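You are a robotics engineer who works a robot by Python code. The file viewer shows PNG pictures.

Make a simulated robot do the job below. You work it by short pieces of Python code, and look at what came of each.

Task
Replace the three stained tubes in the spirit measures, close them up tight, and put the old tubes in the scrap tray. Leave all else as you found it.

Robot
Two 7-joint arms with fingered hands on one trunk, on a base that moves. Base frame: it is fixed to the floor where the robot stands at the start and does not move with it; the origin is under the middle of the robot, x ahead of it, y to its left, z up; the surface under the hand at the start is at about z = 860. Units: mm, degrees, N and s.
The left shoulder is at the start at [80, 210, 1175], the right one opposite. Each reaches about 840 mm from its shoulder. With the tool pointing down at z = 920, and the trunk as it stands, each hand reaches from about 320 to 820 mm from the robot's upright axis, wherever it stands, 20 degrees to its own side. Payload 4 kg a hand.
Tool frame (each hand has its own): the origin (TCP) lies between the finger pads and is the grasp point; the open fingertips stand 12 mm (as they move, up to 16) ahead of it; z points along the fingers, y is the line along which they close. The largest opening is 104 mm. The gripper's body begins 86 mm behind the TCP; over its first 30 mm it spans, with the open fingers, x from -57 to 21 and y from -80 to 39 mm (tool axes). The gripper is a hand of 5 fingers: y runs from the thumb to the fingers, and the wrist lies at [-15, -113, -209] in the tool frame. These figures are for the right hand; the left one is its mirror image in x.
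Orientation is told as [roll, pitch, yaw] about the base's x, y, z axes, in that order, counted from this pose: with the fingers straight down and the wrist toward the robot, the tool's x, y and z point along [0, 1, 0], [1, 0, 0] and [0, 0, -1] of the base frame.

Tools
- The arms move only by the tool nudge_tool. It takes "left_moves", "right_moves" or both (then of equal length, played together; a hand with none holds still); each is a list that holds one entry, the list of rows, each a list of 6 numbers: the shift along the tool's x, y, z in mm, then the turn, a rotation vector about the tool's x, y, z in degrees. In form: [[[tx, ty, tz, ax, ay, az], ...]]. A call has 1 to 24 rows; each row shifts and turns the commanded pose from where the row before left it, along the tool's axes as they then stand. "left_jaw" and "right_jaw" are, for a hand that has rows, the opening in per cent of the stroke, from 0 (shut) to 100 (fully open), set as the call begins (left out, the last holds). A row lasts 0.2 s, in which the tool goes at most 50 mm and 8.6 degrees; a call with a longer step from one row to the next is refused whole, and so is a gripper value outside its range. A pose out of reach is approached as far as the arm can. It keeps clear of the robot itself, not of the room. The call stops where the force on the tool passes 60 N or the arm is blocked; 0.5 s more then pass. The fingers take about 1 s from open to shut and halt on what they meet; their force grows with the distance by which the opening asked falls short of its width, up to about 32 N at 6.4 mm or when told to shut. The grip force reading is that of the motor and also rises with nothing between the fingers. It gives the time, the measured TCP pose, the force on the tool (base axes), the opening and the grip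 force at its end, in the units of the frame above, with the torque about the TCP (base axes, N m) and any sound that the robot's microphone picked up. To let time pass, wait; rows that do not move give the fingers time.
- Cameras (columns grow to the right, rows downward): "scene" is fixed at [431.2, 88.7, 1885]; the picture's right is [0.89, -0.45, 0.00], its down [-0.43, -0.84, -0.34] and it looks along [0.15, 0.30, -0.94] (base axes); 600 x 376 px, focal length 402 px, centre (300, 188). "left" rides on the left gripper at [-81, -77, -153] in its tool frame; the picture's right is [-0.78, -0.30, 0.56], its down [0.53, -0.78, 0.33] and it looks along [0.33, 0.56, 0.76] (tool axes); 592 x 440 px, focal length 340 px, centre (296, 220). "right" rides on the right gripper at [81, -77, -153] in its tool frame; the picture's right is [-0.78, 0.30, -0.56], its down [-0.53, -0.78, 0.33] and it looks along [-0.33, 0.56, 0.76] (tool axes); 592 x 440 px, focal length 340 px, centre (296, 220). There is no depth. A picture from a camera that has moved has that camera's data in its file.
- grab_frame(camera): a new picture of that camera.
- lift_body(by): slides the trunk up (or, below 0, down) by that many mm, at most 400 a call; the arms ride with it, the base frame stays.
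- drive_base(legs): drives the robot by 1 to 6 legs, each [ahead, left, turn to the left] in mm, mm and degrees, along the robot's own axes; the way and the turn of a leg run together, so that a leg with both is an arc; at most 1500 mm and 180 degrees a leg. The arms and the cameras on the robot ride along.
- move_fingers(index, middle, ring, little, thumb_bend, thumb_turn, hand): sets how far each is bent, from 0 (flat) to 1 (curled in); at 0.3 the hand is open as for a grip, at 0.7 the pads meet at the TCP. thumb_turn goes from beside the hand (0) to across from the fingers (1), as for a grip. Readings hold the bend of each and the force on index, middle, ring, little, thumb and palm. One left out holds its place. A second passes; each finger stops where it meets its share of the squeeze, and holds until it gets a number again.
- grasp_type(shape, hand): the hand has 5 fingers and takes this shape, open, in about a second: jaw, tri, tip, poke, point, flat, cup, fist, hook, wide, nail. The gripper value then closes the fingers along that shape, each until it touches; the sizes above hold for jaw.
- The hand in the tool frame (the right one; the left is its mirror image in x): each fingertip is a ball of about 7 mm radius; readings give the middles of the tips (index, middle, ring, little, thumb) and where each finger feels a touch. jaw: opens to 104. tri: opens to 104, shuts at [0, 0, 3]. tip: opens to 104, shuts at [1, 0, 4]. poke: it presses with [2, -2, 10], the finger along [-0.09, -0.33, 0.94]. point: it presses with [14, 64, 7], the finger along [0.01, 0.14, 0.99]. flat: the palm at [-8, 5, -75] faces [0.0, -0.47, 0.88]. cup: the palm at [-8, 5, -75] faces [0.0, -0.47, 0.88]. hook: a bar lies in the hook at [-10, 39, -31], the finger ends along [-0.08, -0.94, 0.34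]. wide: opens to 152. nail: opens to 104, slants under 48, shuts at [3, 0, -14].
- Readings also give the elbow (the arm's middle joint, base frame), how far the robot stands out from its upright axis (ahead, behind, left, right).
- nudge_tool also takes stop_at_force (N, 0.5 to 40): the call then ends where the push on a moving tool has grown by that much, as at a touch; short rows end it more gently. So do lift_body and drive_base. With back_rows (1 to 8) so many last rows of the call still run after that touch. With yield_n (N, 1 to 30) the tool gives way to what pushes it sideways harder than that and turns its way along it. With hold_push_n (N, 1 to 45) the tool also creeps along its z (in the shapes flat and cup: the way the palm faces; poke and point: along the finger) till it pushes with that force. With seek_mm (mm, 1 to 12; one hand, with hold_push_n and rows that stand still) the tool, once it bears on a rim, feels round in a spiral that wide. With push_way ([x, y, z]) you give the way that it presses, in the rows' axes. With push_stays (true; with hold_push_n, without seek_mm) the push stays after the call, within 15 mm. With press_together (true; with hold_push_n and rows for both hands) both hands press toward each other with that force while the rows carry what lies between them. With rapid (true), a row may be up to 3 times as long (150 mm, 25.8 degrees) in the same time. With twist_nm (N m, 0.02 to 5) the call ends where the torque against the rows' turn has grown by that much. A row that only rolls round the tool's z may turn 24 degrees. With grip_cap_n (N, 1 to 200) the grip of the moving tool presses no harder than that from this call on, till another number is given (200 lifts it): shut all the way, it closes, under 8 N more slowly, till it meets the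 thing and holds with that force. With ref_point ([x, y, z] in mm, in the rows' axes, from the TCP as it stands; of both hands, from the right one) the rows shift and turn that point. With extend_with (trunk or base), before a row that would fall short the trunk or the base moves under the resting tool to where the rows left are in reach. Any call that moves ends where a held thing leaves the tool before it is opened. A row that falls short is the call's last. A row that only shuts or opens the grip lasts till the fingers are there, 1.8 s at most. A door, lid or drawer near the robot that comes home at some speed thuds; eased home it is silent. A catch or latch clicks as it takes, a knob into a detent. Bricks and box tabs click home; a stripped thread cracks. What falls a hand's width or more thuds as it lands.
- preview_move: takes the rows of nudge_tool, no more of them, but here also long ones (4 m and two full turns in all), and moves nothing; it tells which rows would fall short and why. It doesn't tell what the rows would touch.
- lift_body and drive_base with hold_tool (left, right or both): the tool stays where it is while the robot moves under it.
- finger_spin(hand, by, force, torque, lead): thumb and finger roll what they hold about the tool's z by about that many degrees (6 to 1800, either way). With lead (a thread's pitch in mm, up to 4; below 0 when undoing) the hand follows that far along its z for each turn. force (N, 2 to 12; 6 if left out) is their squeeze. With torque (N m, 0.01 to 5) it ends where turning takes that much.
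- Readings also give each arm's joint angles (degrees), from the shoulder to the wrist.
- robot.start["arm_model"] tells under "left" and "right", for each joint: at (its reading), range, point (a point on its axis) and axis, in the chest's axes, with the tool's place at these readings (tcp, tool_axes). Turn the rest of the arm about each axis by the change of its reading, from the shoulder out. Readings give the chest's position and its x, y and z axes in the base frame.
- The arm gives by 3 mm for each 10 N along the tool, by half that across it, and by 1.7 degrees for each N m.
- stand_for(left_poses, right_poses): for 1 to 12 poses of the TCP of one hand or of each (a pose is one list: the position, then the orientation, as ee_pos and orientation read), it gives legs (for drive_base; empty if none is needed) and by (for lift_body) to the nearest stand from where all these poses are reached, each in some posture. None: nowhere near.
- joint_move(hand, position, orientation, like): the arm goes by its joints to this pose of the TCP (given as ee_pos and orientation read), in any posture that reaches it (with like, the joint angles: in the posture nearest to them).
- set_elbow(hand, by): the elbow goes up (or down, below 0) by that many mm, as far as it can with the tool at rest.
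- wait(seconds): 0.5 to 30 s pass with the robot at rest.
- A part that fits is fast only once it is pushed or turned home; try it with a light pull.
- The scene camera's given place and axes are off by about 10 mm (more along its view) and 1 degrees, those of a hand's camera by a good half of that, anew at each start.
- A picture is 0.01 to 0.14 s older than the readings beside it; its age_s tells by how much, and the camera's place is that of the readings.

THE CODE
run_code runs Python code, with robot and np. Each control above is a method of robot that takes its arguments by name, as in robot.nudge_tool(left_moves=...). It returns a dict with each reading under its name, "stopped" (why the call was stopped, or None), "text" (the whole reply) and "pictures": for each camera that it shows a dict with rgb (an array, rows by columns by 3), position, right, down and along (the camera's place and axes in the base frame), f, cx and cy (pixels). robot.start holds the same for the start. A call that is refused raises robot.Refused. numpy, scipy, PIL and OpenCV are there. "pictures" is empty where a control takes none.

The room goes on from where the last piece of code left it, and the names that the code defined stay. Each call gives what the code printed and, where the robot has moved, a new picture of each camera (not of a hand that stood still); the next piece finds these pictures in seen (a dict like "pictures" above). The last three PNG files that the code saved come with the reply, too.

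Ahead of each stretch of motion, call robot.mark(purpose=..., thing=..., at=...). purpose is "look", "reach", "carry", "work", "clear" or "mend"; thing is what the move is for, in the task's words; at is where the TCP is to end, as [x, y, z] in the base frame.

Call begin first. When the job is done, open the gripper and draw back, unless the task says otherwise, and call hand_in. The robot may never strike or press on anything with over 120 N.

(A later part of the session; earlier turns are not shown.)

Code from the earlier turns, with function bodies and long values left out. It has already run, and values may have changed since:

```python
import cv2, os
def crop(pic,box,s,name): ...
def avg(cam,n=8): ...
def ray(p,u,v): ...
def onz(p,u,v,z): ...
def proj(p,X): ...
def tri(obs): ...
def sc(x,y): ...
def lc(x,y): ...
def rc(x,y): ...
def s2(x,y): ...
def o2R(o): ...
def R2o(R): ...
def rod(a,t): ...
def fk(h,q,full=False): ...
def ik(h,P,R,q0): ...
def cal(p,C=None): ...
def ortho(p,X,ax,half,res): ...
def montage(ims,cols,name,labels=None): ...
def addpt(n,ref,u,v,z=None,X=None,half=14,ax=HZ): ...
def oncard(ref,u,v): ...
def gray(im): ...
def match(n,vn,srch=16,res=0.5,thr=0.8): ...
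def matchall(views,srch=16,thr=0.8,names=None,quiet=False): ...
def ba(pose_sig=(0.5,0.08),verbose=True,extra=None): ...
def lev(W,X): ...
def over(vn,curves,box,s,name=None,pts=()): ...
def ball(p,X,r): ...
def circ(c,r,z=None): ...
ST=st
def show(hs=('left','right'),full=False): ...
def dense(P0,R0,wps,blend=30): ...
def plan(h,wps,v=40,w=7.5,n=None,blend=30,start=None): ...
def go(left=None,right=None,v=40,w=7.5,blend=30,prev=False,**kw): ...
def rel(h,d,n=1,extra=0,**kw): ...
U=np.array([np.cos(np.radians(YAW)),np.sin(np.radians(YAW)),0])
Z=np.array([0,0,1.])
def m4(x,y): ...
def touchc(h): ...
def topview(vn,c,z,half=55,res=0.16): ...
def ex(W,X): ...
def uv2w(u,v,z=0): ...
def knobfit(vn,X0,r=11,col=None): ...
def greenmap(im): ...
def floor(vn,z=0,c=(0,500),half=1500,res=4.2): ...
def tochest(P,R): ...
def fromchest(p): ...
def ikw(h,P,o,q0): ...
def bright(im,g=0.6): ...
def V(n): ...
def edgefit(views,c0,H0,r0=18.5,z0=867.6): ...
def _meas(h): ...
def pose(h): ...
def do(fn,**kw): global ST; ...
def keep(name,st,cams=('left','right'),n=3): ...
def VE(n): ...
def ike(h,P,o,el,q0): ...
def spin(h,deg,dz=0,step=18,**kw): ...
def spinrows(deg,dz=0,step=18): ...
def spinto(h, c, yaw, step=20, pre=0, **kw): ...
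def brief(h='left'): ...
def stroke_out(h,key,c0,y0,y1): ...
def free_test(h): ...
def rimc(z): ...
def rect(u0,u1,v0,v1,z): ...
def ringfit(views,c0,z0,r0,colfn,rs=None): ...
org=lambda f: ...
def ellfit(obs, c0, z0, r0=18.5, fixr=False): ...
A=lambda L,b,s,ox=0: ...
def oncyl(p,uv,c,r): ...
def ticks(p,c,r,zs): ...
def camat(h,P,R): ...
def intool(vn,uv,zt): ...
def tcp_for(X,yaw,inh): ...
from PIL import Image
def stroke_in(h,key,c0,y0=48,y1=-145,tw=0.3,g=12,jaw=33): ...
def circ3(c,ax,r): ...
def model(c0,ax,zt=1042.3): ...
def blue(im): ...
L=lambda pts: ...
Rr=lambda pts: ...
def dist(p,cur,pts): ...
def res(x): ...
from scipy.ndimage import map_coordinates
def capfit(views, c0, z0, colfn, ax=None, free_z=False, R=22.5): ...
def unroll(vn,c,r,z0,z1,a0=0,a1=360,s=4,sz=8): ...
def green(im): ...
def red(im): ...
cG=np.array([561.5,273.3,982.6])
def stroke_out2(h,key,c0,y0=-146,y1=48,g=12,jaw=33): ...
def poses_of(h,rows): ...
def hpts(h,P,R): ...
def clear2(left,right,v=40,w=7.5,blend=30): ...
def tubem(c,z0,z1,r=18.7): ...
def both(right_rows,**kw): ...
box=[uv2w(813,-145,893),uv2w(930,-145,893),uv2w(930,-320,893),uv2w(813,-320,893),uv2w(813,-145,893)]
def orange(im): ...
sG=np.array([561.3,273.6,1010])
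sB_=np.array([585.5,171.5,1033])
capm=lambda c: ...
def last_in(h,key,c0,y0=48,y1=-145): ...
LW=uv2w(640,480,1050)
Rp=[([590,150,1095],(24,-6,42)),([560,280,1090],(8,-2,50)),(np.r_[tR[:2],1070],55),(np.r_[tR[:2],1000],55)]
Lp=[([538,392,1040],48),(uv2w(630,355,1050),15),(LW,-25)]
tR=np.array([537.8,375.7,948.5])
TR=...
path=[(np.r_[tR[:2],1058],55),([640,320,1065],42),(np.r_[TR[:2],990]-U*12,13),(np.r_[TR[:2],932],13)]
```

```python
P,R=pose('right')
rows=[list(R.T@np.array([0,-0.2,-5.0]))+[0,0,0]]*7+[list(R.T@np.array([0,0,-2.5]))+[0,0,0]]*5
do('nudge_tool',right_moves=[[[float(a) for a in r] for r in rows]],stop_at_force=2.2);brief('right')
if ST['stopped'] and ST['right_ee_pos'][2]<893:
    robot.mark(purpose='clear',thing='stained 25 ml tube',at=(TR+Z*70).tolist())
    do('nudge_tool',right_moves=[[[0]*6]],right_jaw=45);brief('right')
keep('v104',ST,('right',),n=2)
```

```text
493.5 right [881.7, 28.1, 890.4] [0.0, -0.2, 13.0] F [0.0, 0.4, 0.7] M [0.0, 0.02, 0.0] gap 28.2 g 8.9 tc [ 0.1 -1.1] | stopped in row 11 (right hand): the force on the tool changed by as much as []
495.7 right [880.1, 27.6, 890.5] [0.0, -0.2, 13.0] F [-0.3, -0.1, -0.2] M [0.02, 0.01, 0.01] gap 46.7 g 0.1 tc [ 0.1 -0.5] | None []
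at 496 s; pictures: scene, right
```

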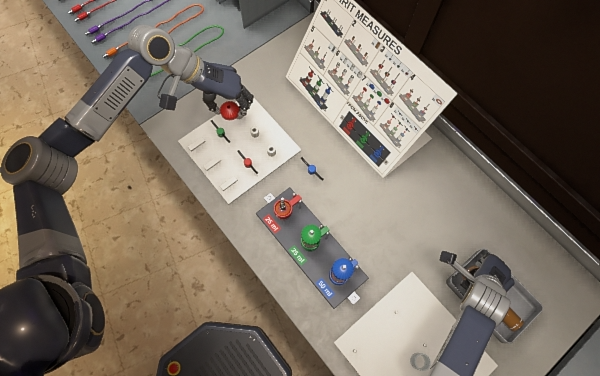

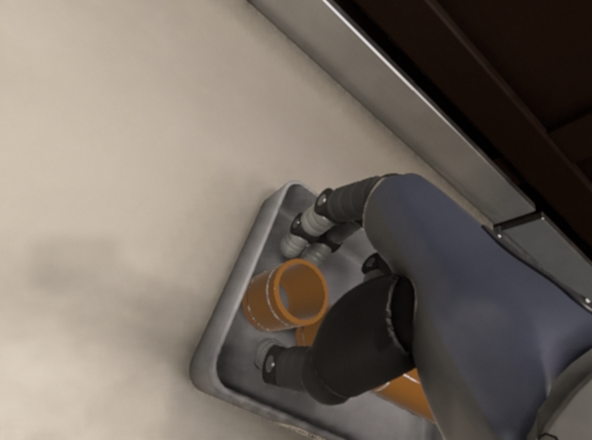

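```python
nR=np.array([662.2,-77.6,894.5]);P=pose('right')[0]
path=[(np.r_[P[:2],965]-U*3,13),([760,-30,975],30),(np.r_[nR[:2],968],45),(np.r_[nR[:2],932],45)]
go(right=path+[(nR,45)],prev=True)
robot.mark(purpose='reach',thing='new tube for the 25 ml measure',at=nR.tolist())
go(right=path,right_jaw=53,blend=22);brief('right')
keep('v105',ST,('right',),n=4)
print(edgefit(['v105_r'],nR[:2],34))
montage([over('v105_r',tubem(nR,867.7,902,18.2),(150,215,370,395),4)],1,'a.png')
```

```text
11 every row is in reach
right fingertips at the last pose, as now bent (base frame): [[676.0, -51.0, 891.0], [688.0, -63.0, 891.0], [674.0, -101.0, 951.0], [681.0, -109.0, 956.0], [638.0, -101.0, 892.0]]
498.7 right [661.4, -79.6, 931.6] [0.4, 0.1, 44.9] F [-0.8, -0.4, -0.5] M [-0.06, 0.01, -0.01] gap 53.7 g 0.1 tc [ 1.1 -0.7] | None []
(array([661.1, -79. ,  31.7,  17.9]), np.float64(-18.5))
at 499 s; pictures: scene, right, a.png
```

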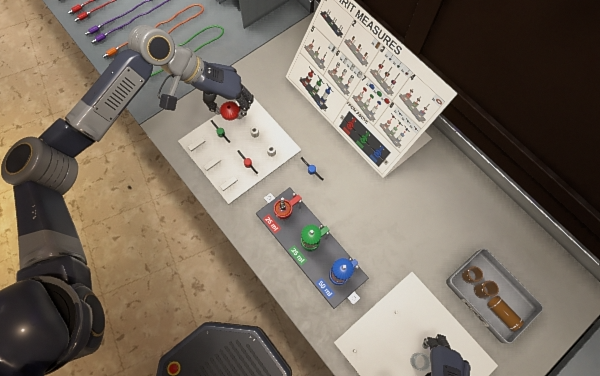

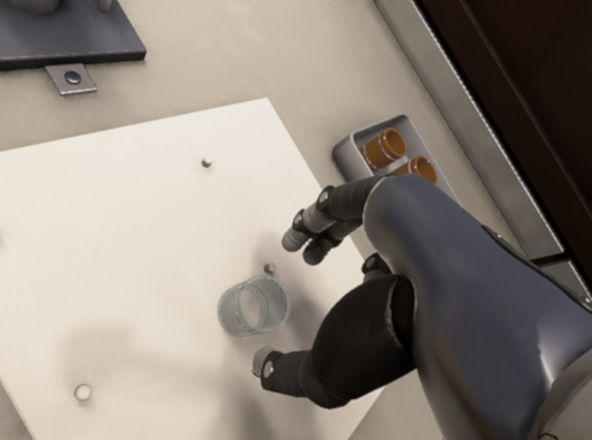

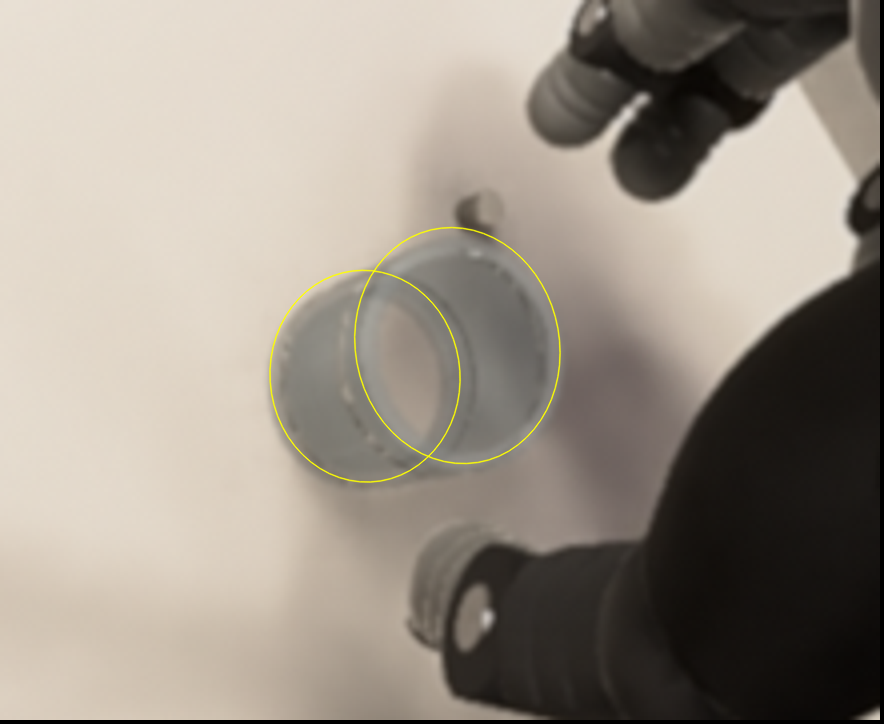

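```python
nR=np.array([661.6,-78.5,894.3])
go(right=[(nR,45)],v=20);brief('right')
if not ST['stopped']:
    do('nudge_tool',right_moves=[[[0]*6]],right_jaw=22,grip_cap_n=9);brief('right');show(('right',),True)
offR=pose('right')[0][2]-867.7;print('off',offR)
keep('v106',ST,('right',),n=3)
montage([over('v106_r',tubem(pose('right')[0],867.7,901.5,18.2),(190,225,370,385),4)],1,'a.png')
cupR=np.array([538.0,375.0])
path=[([658,-70,960],45),([650,120,1065],48),([600,320,1070],53),(np.r_[cupR,1062],55),(np.r_[cupR,1010],55)]
go(right=path,blend=22,v=38,prev=True)
```

```text
499.6 right [661.0, -79.1, 894.9] [0.1, 0.1, 45.0] F [-0.5, 0.1, -0.5] M [-0.03, -0.03, -0.01] gap 53.7 g 0.0 tc [ 1.1 -0.7] | None []
500.9 right [660.9, -79.4, 895.1] [0.1, 0.1, 45.0] F [-0.1, 0.2, 0.0] M [0.0, -0.01, -0.02] gap 30.4 g 9.0 tc [-0.9  0.3] | None []
t 500.9 stopped: None
  right [660.9, -79.4, 895.1] [0.1, 0.1, 45.0] F [-0.1, 0.2, 0.0] M [0.0, -0.01, -0.02] gap 30.4 grip 9.0 [3.9, 3.9, 0.0, 0.1, 7.8, 0.1]
   tips [[9.3, 20.9, 3.8], [-9.1, 21.8, 3.6], [-24.8, -6.7, -60.9], [-36.6, -8.7, -67.1], [-0.4, -22.7, 1.8]] q [62.8, 74.9, -106.2, 89.7, 75.5, -37.2, -1.9] elb [391.4, -385.1, 1181.3]
   > left_mean force: [0.15, 0.07, -0.18]
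   > left_touch: [[-5.8, 22.2, 4.3], [7.6, 21.2, 4.4], -, -, [-0.4, -21.9, 2.5]]
   > right_mean force: [0.03, -0.06, -0.04]
   > right_touch: [[6.5, 15.0, 4.3], [-7.7, 17.2, 4.4], -, -, [-0.9, -16.9, 3.0]]
   > right joints allow a turn about the tool's z of: [180.0, -150.0]
off 26.83949999999993
18 every row is in reach
right fingertips at the last pose, as now bent (base frame): [[541.0, 397.0, 1006.0], [556.0, 388.0, 1006.0], [553.0, 355.0, 1071.0], [561.0, 348.0, 1077.0], [523.0, 356.0, 1008.0]]
at 501 s; pictures: scene, right, a.png
```

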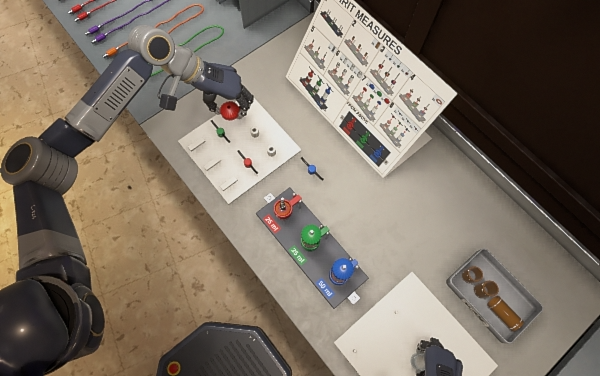

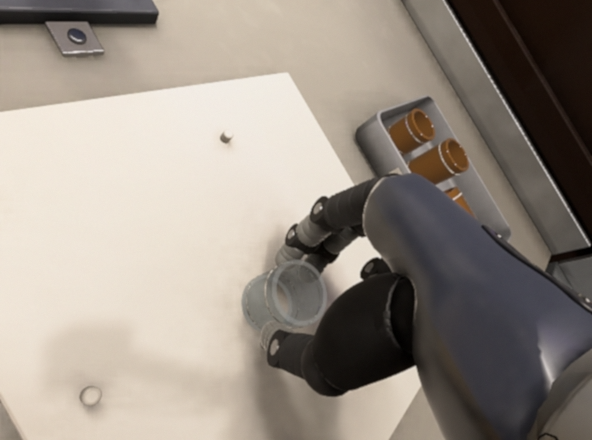

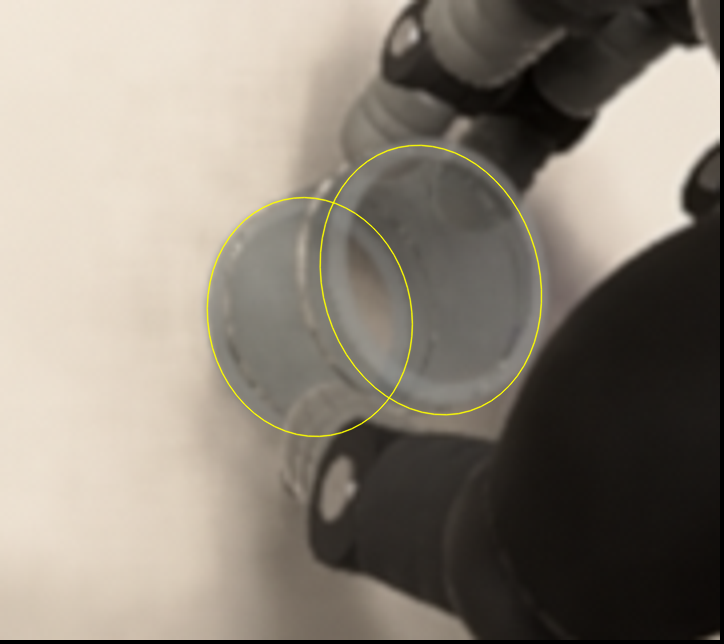

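```python
cupR=np.array([537.8,375.2])
robot.mark(purpose='carry',thing='new tube into the 25 ml measure',at=[537.8,375.2,948.5])
path=[([659,-72,960],45),([650,110,1075],48),([600,320,1075],53),(np.r_[cupR,1068],55),(np.r_[cupR,1015],55)]
go(right=path,blend=22,v=38);brief('right')
if not ST['stopped']:
    go(right=[(np.r_[cupR,959],55)],v=22);brief('right')
keep('v107',ST,('right','left'),n=4)
Pm=np.array(ST['right_ee_pos']);b=Pm[2]-offR
montage([over('v107_r',tubem(Pm,b,b+34,18.2)+[circ(cupR,23,925.5)],(190,225,370,385),4),over('v107_l',tubem(Pm,b,b+34,18.2)+[circ(cupR,23,925.5)],(462,0,592,140),4.5)],2,'a.png')
montage([np.array(crop(OLD['v107_r'],(200,240,350,370),5,'b.png')),np.array(crop(OLD['v102_r'],(200,240,350,370),5,'b.png'))],2,'b.png')
```

```text
505.5 right [535.9, 375.6, 1016.0] [-0.1, -0.2, 54.9] F [-0.2, 0.2, -0.1] M [-0.02, 0.02, -0.01] gap 28.7 g 8.7 tc [-1.4  0.3] | None []
506.8 right [535.7, 374.2, 957.9] [-0.1, 0.2, 55.3] F [-0.4, 0.7, -0.5] M [-0.01, -0.01, -0.04] gap 28.7 g 9.0 tc [-1.4  0.3] | None []
at 507 s; pictures: scene, right, a.png, b.png
```

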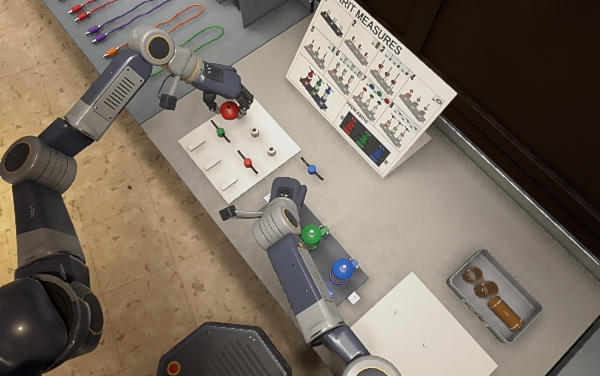

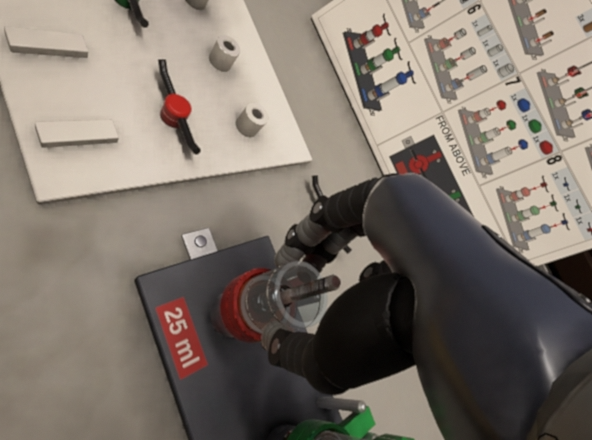

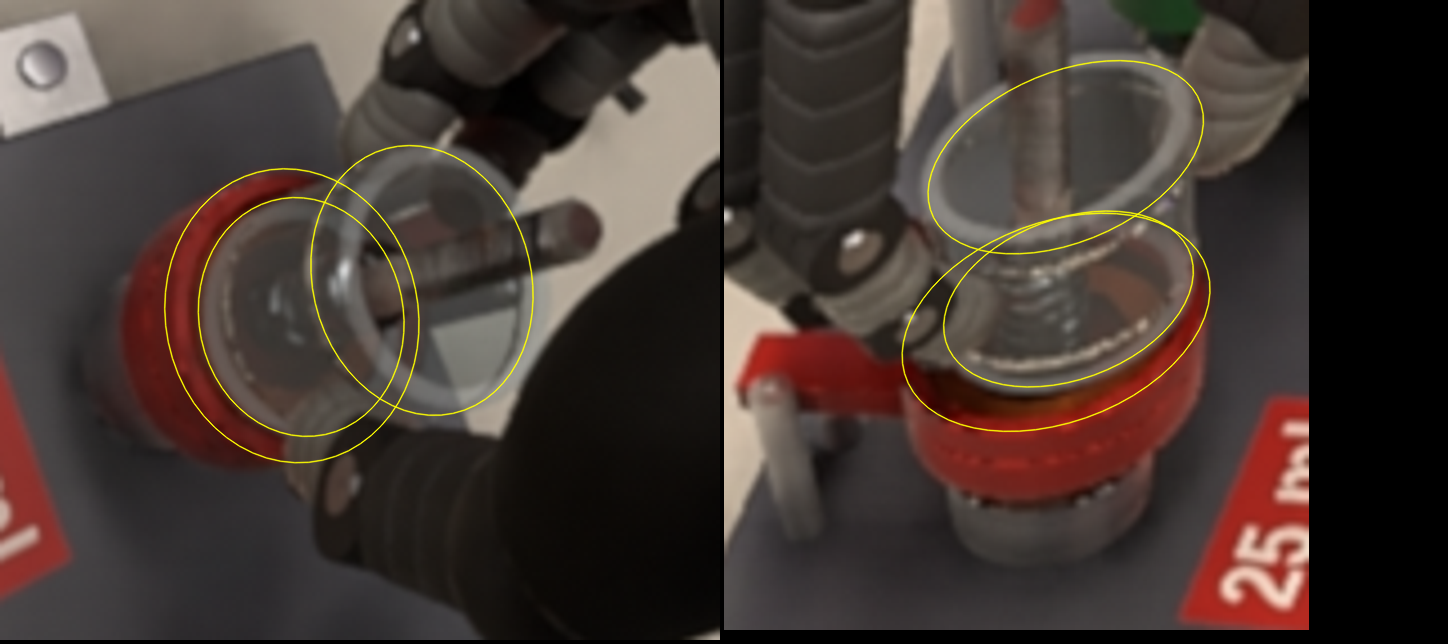

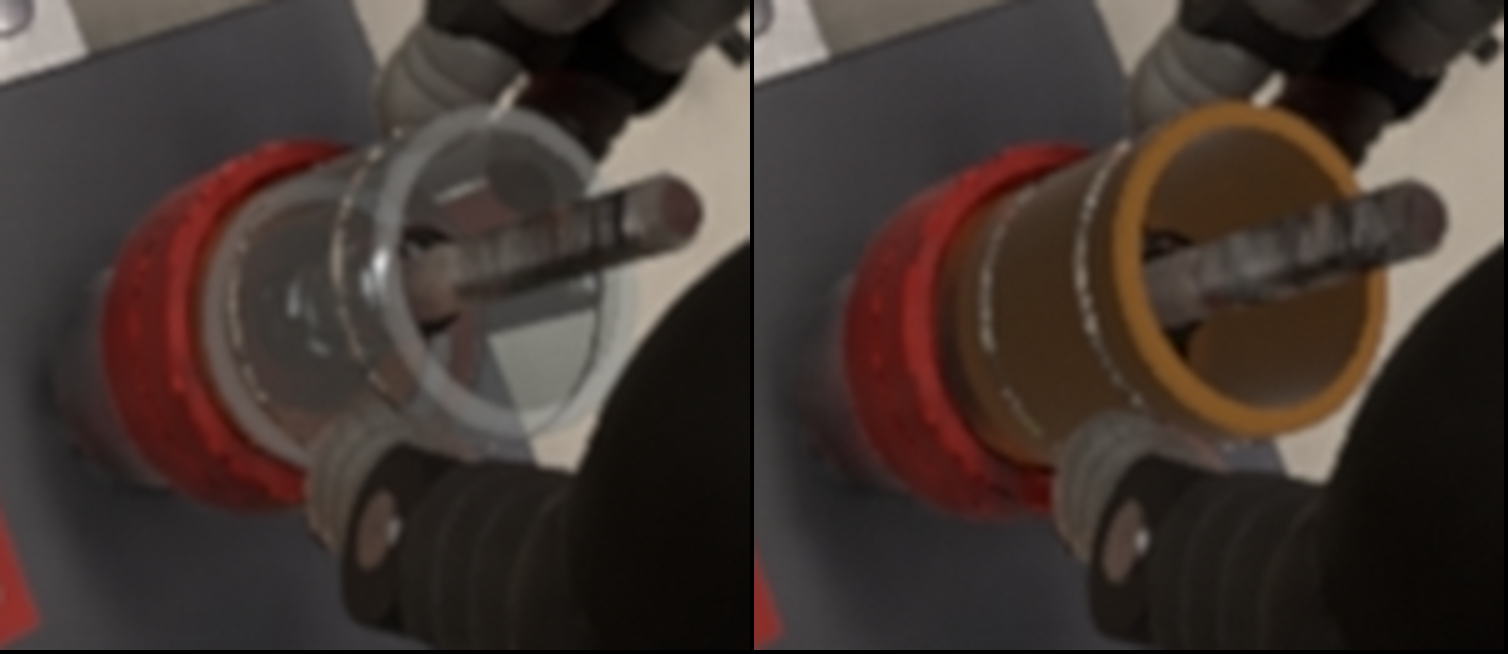

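```python
P,R=pose('right')
rows=[list(R.T@np.array([2.0,0.5,-2.0]))+[0,0,0]]+[list(R.T@np.array([0,0,-2.5]))+[0,0,0]]*5
do('nudge_tool',right_moves=[[[float(a) for a in r] for r in rows]],stop_at_force=2.5);brief('right')
print('bottom z',ST['right_ee_pos'][2]-offR)
keep('v108',ST,('right','left'),n=4)
montage([np.array(crop(OLD['v108_r'],(190,225,370,385),4,'a.png')),np.array(crop(OLD['v108_l'],(462,0,592,140),4.5,'a.png')),np.array(crop(OLD['v101_l'],(462,0,592,140),4.5,'a.png'))],3,'a.png')
```

```text
508.6 right [537.4, 375.3, 949.4] [-0.1, 0.2, 55.3] F [-1.1, 0.0, 1.2] M [0.0, 0.01, 0.02] gap 28.7 g 8.9 tc [-1.4  0.3] | stopped in row 6 (right hand): the force on the tool changed by as much as  []
bottom z 922.5605
at 509 s; pictures: scene, right
```

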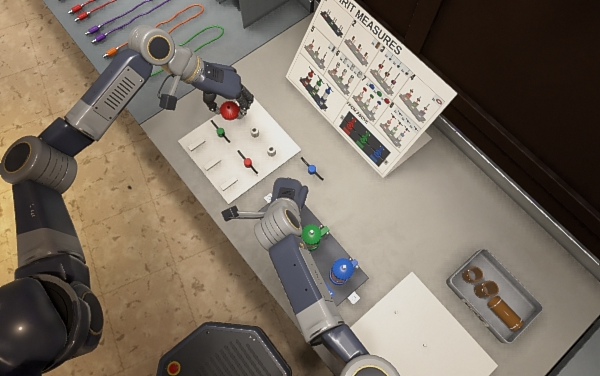

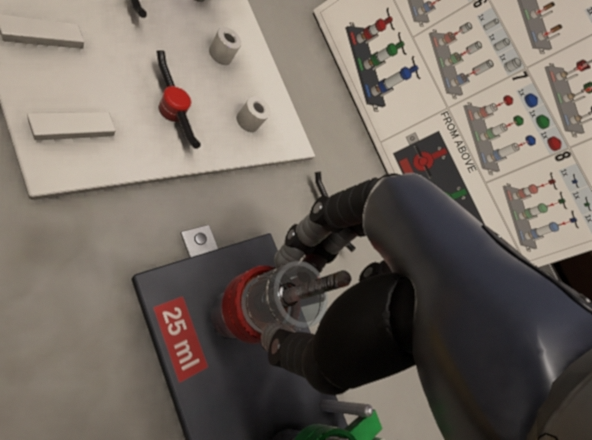

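```python
def cr(vn,box,s): 
    im=Image.fromarray(OLD[vn]['rgb']).crop(box);return np.array(im.resize((int(im.width*s),int(im.height*s)),Image.LANCZOS))
montage([cr('v108_r',(200,235,360,375),4),cr('v108_l',(472,0,592,140),4),cr('v101_l',(472,0,592,140),4)],3,'d.png')
```

```text
at 509 s; pictures: d.png
```

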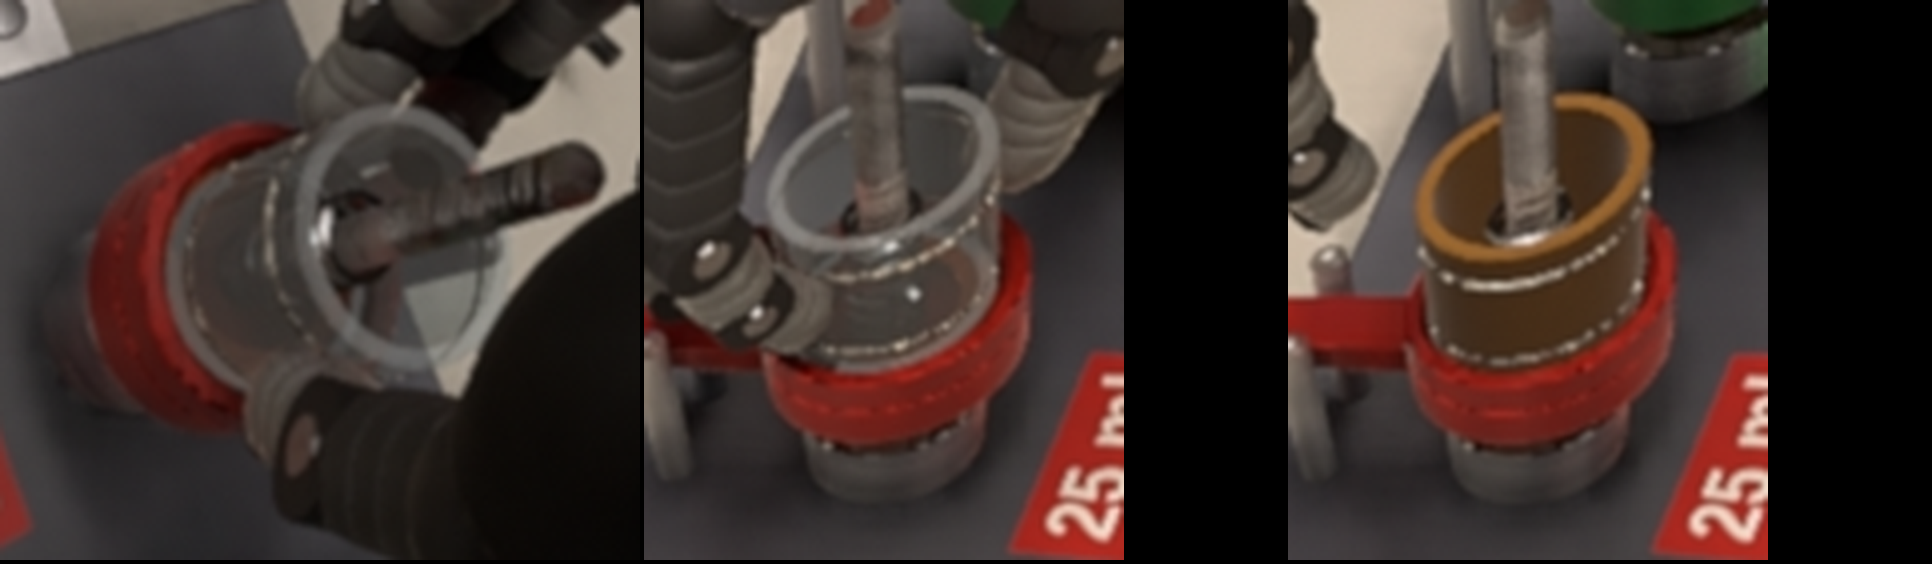

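```python
P,R=pose('right')
rows=[list(R.T@np.array([1.4,0.2,0]))+[0,0,0]]+[list(R.T@np.array([0,0,-1.5]))+[0,0,0]]*3
do('nudge_tool',right_moves=[[[float(a) for a in r] for r in rows]],stop_at_force=3);brief('right')
print('bottom z',ST['right_ee_pos'][2]-offR)
keep('v109',ST,('right','left'),n=4)
montage([cr('v109_r',(200,235,360,375),4),cr('v109_l',(472,0,592,140),4),cr('v101_l',(472,0,592,140),4)],3,'e.png')
```

```text
509.9 right [539.4, 376.7, 950.0] [-0.1, 0.2, 55.3] F [-0.3, 0.5, 1.3] M [-0.04, -0.01, -0.01] gap 29.5 g 9.4 tc [-0.2  0.2] | stopped in row 4 (right hand): the force on the tool changed by as much as  []
bottom z 923.1605000000001
at 510 s; pictures: scene, e.png
```

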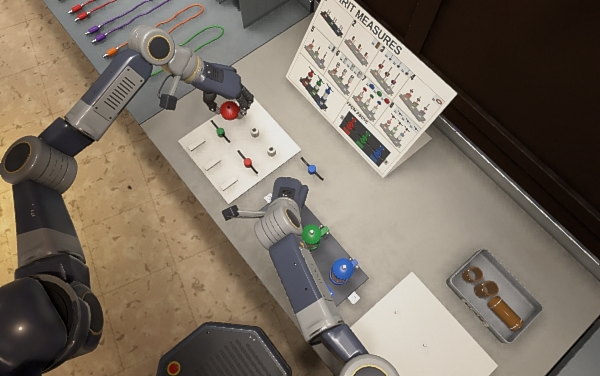

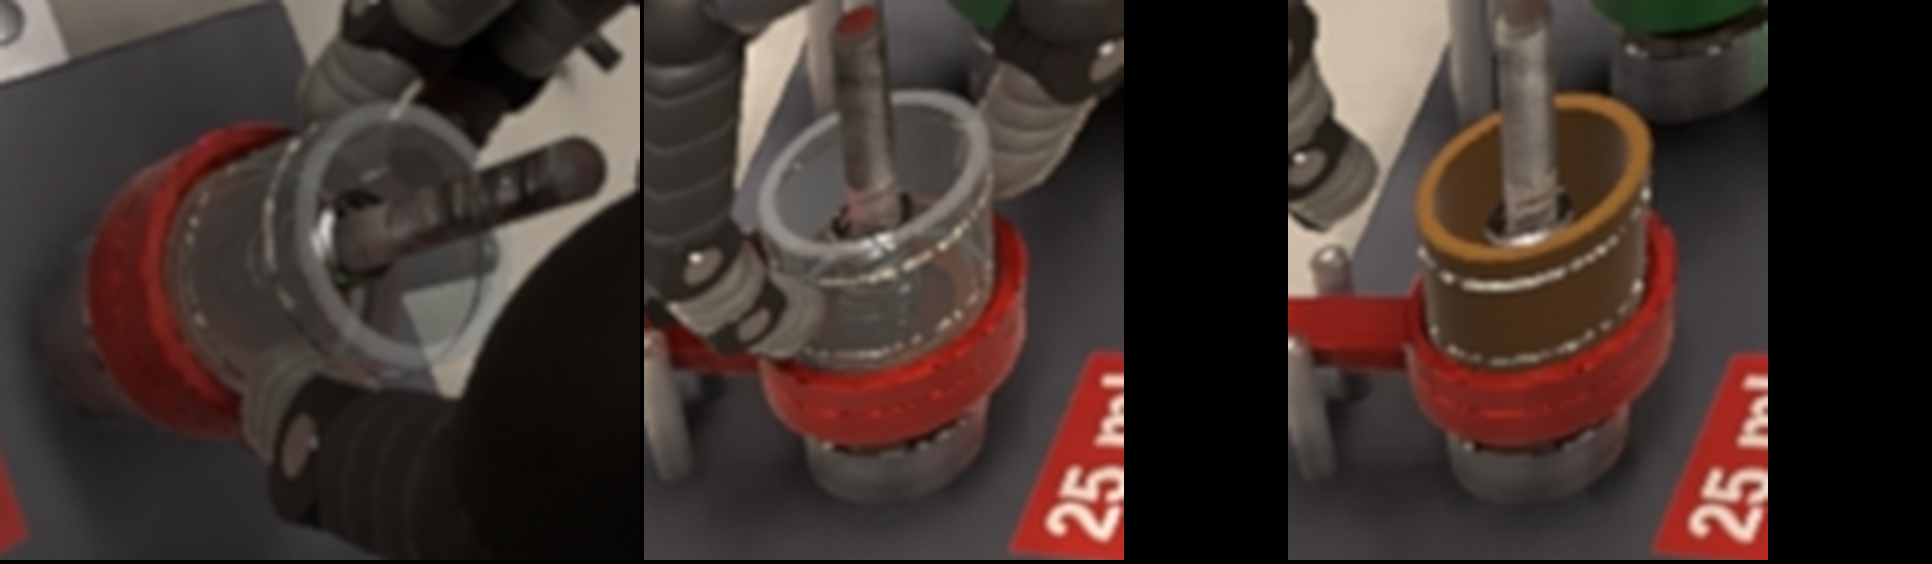

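```python
RW=(np.array([585,110,1075.]),(40,-10,40))
robot.mark(purpose='clear',thing='new tube in the 25 ml measure',at=RW[0].tolist())
do('nudge_tool',right_moves=[[[0]*6]],right_jaw=50);brief('right')
P=pose('right')[0]
go(right=[([538,375.5,1025],55)],v=35);brief('right')
keep('v110',ST,('right','left'),n=4)
montage([over('v110_r',tubem(cupR,921.5,955.5,18.2)+[circ(cupR,4,995.3)],(170,235,330,375),4),cr('v110_l',(472,0,592,140),4),cr('v101_l',(472,0,592,140),4)],3,'f.png')
```

```text
511.6 right [540.5, 376.0, 948.1] [-0.1, 0.2, 55.3] F [-0.6, 0.1, -0.6] M [0.01, 0.01, 0.0] gap 51.8 g 0.0 tc [-0.   0.2] | None []
512.8 right [538.5, 373.5, 1024.8] [-0.1, 0.1, 54.9] F [-0.2, -0.1, 0.2] M [-0.02, -0.01, 0.01] gap 51.8 g 0.0 tc [-0.   0.2] | None []
at 513 s; pictures: scene, right, f.png
```

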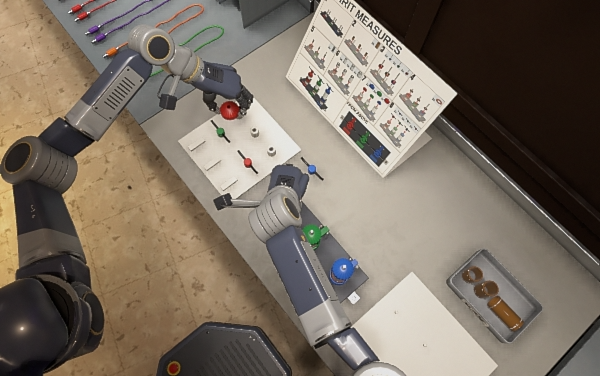

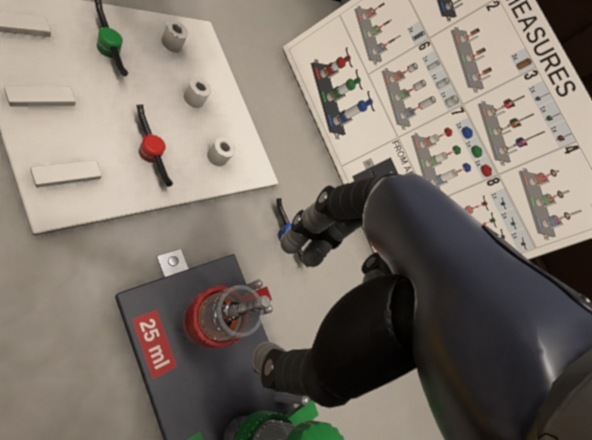

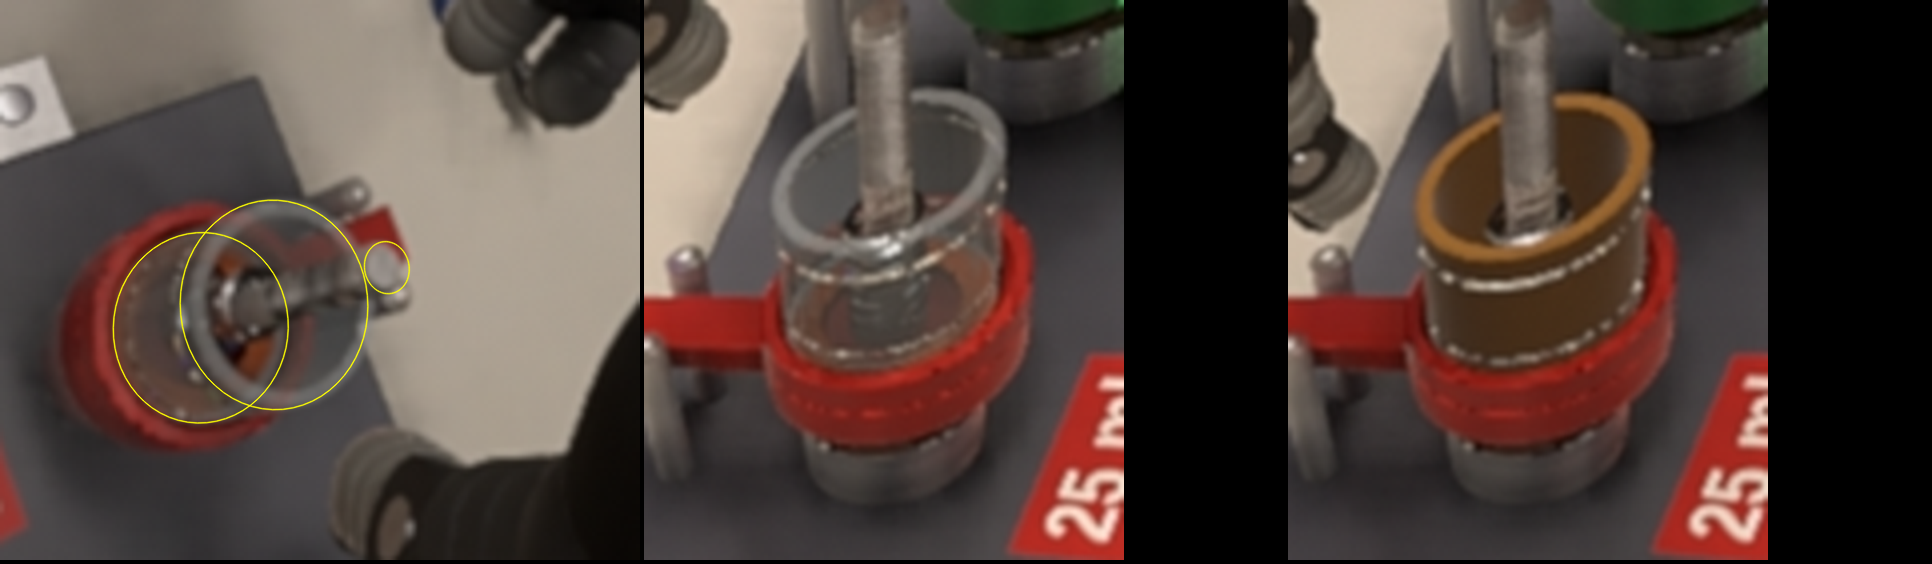

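```python
def ringfit2(views,c0,z0,r0,colfn,fixr=True):
    from scipy.optimize import minimize
    G=[(V(v),cv2.GaussianBlur(colfn(V(v)['rgb'].astype(np.float32)),(0,0),0.5)) for v in views]
    def f(x):
        s=0
        for p,g in G:
            sm=lambda r:(lambda uv:map_coordinates(g,[uv[:,1]-.5,uv[:,0]-.5],order=1,mode='nearest'))(proj(p,circ(x[:3],r)))
            s+=np.clip(sm(r0)-.5*(sm(r0-3)+sm(r0+3)),-30,30).mean()
        return -s
    best=None
    for k in range(5):
        x0=np.r_[c0[:2],z0]+np.random.randn(3)*0.8*(k>0);r=minimize(f,x0,method='Nelder-Mead',options=dict(initial_simplex=np.vstack([x0,x0+np.eye(3)]),xatol=.02,fatol=.005))
        if best is None or r.fun<best.fun:best=r
    return best.x.round(1),round(best.fun,1)
gm=lambda im:im[...,1];rm=lambda im:im[...,0]
for vn in ('v101','v110'):
    vs=[vn+'_l',vn+'_r']
    print(vn,'tube top',ringfit2(vs,cupR,956,16.6,gm),'cup',ringfit2(vs,cupR,925.5,21.7,rm))
for vn in ('v81','v91'):
    vs=[vn+'_l',vn+'_r']
    print(vn,'tube top',ringfit2(vs,cG,971,16.6,gm),'cup',ringfit2(vs,cG,925.5,21.7,gm))
```

```text
v101 tube top (array([537.1, 376.1, 961.4]), np.float64(-31.0)) cup (array([537.4, 375.9, 928.2]), np.float64(-28.0))
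v110 tube top (array([538.1, 374.6, 957.6]), np.float64(-52.4)) cup (array([537.8, 375.4, 924.2]), np.float64(-43.9))
v81 tube top (array([561.7, 273.2, 973.4]), np.float64(-45.4)) cup (array([561.8, 273. , 924.5]), np.float64(-32.9))
v91 tube top (array([560.8, 273.5, 973.2]), np.float64(-52.3)) cup (array([562.1, 272.6, 923.4]), np.float64(-36.9))
at 513 s; pictures: none, as the robot has not moved
```

```python
sR=np.array([537.8,375.3,995.3])
for P,o in (([600,40,1065],(40,-10,35)),([615,0,1060],(45,-10,38)),([600,0,1060],(45,-10,38))):
    c=camat('right',np.array(P,float),o2R(o))
    print(P,o,np.round(c['position']),[proj(c,x).round().tolist() for x in (sB_,sG,sG-Z*40,sR,sR-Z*40)])
crop(OLD['v110_l'],(255,240,360,350),8,'g.png');print(touchc('left'))
RW=(np.array([605,0,1060.]),(45,-10,38))
inh=np.array([1.8,0.3]);T=tcp_for(np.array([537.8,375.3,1014]),50,inh)
Rp=[([542,357,1070],(3,-1,54)),([572,200,1098],(18,-4,47)),([590,100,1092],(32,-7,42)),RW]
Lp=[(uv2w(630,400,1050),0),([538,398,1037],42),(T+Z*12,50),(T,50)]
clear2(Lp,Rp,blend=15);go(left=Lp,right=Rp,blend=15,prev=True)
```

```text
[600, 40, 1065] (40, -10, 35) [ 539.  -50. 1226.] [[182.0, 223.0], [124.0, 196.0], [138.0, 224.0], [82.0, 172.0], [97.0, 198.0]]
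[615, 0, 1060] (45, -10, 38) [ 569. -105. 1217.] [[165.0, 207.0], [125.0, 188.0], [139.0, 214.0], [95.0, 170.0], [109.0, 194.0]]
[600, 0, 1060] (45, -10, 38) [ 554. -105. 1217.] [[180.0, 200.0], [138.0, 183.0], [151.0, 209.0], [106.0, 165.0], [120.0, 189.0]]
(array([1.5, 0.6]), 27.4, array([ 517.8,  611.6, 1050.2]))
[ 518.  598. 1050.] [ 540.  367. 1045.] [ 1. -0. 55.] 185
[ 520.  575. 1050.] [ 545.  343. 1073.] [ 4. -1. 53.] 194
[ 523.  552. 1050.] [ 552.  305. 1079.] [ 8. -2. 52.] 208
[ 525.  529. 1050.] [ 559.  267. 1086.] [12. -3. 50.] 220
[ 527.  506. 1048.] [ 566.  229. 1093.] [15. -4. 48.] 225
[ 530.  483. 1045.] [ 574.  191. 1097.] [19. -4. 47.] 228
[ 532.  460. 1043.] [ 581.  152. 1095.] [25. -6. 45.] 235
[ 534.  437. 1041.] [ 588.  114. 1093.] [30. -7. 43.] 244
[ 536.  415. 1039.] [ 594.   76. 1084.] [35. -8. 41.] 255
[ 538.  392. 1034.] [ 599.   39. 1072.] [40. -9. 40.] 268
[ 539.  376. 1025.] [ 603.   11. 1064.] [ 44. -10.  38.] 278
[ 539.  374. 1014.] [ 605.    0. 1060.] [ 45. -10.  38.] 286
12 every row is in reach
left fingertips at the last pose, as now bent (base frame): [[563.0, 388.0, 1010.0], [550.0, 400.0, 1010.0], [517.0, 387.0, 1080.0], [507.0, 393.0, 1085.0], [522.0, 353.0, 1011.0]]
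right fingertips at the last pose, as now bent (base frame): [[624.0, 26.0, 1066.0], [633.0, 18.0, 1054.0], [631.0, -52.0, 1077.0], [638.0, -62.0, 1073.0], [577.0, -19.0, 1049.0]]
at 513 s; pictures: scene, g.png
```

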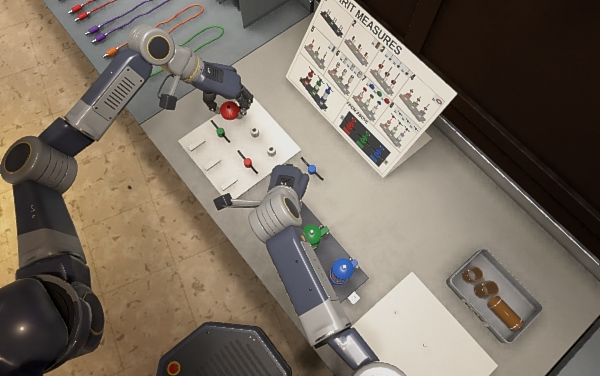

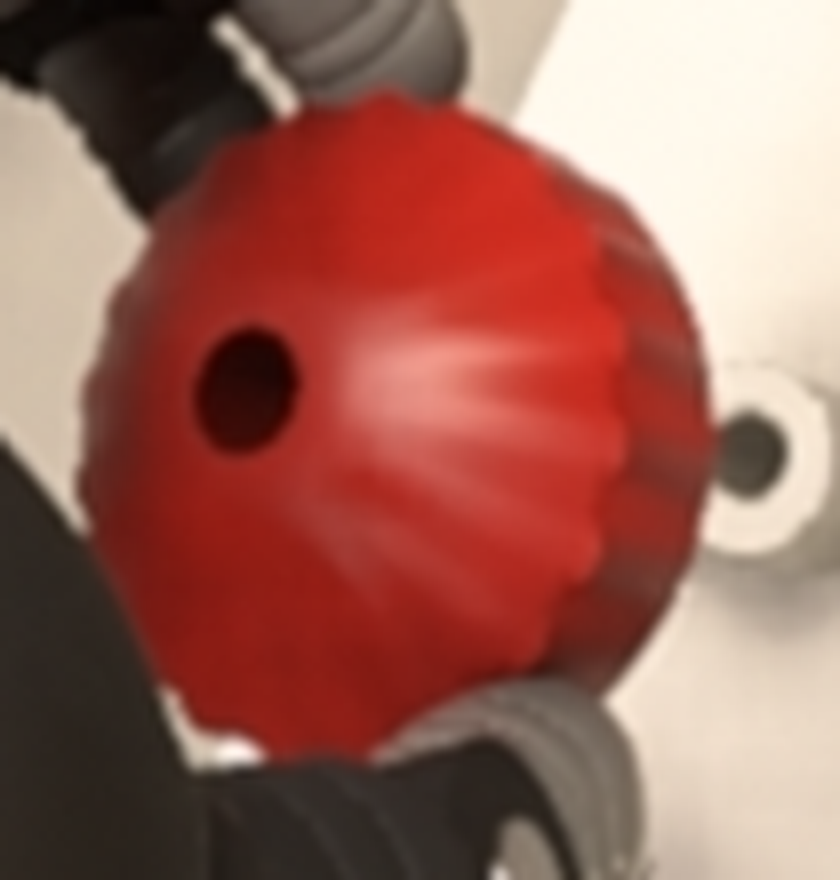

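```python
inh=np.array([1.6,-0.2]);T=tcp_for(np.array([537.8,375.3,1013]),50,inh)
robot.mark(purpose='carry',thing='red cap back on the 25 ml measure',at=(T-Z*42).tolist())
Lp=[(uv2w(630,400,1050),0),([538,398,1037],42),(T+Z*12,50),(T,50)]
go(left=Lp,right=Rp,blend=15);brief('left');brief('right')
keep('v111',ST,('right','left'),n=4)
P,R=pose('left');cc=P+R@np.r_[inh,0];print(cc)
montage([over('v111_l',capm(cc)+[circ(sR,4),circ(sR,18.2,956),circ(sR,4,960)],(255,235,405,365),4.5),over('v111_r',capm(cc)+[circ(sR,4),circ(sR,18.2,956)],(50,110,180,240),4.5)],2,'h.png')
```

```text
516.3 left [541.5, 375.4, 1011.3] [0.0, 0.0, 49.9] F [0.0, 0.6, -0.3] M [0.01, -0.01, -0.02] gap 38.2 g 6.4 tc [1.  0.7] | None []
516.3 right [605.5, -2.2, 1055.8] [45.1, -10.2, 38.0] F [-0.1, -0.4, 0.1] M [0.01, -0.01, 0.02] gap 51.8 g 0.1 tc [-0.   0.2] | None []
[ 538.62155489  375.64216504 1012.405     ]
at 516 s; pictures: scene, right, left, h.png
```

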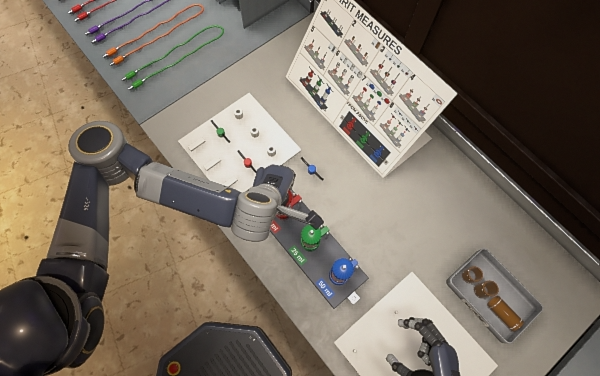

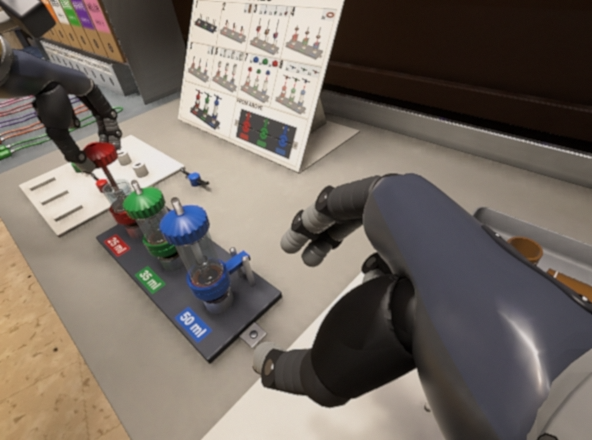

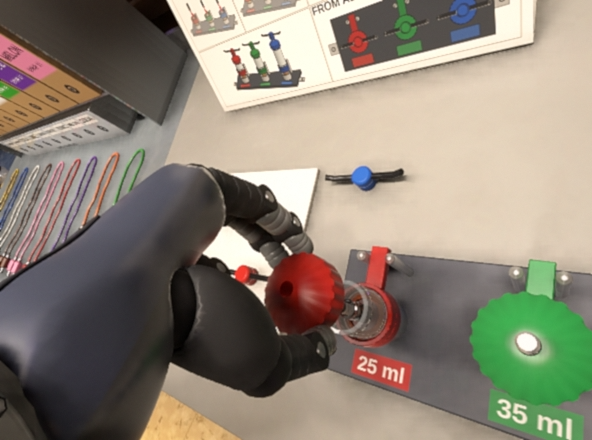

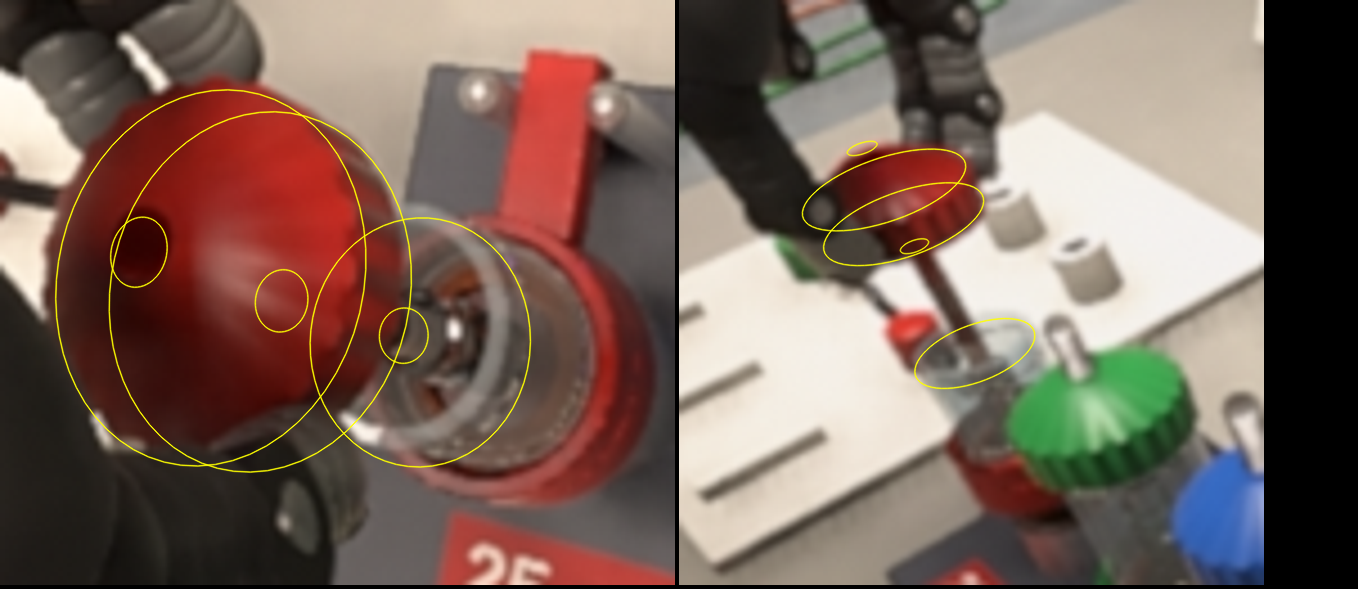

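```python
P,R=pose('left')
T=tcp_for(np.array([538.0,375.2,1006]),50,(1.7,0.2));d=T-P;print(d)
rows=[list(R.T@d)+[0,0,0]]+[[0,0,5,0,0,0]]*6+[[0,0,2.5,0,0,0]]*3
do('nudge_tool',left_moves=[[[float(a) for a in r] for r in rows]],stop_at_force=2.5);brief('left')
keep('v112',ST,('right','left'),n=4)
montage([cr('v112_l',(255,235,405,365),4.5),cr('v112_r',(60,130,190,260),4.5)],2,'i.png')
```

```text
[-0.80153058 -0.81203449 -6.405     ]
519.1 left [539.2, 373.2, 972.2] [0.0, 0.0, 49.9] F [-1.0, 1.1, -0.5] M [-0.02, -0.02, 0.0] gap 39.6 g 7.5 tc [1.7 0.7] | stopped in row 10 (left hand): the force on the tool changed by as much as  []
at 519 s; pictures: scene, left, i.png
```

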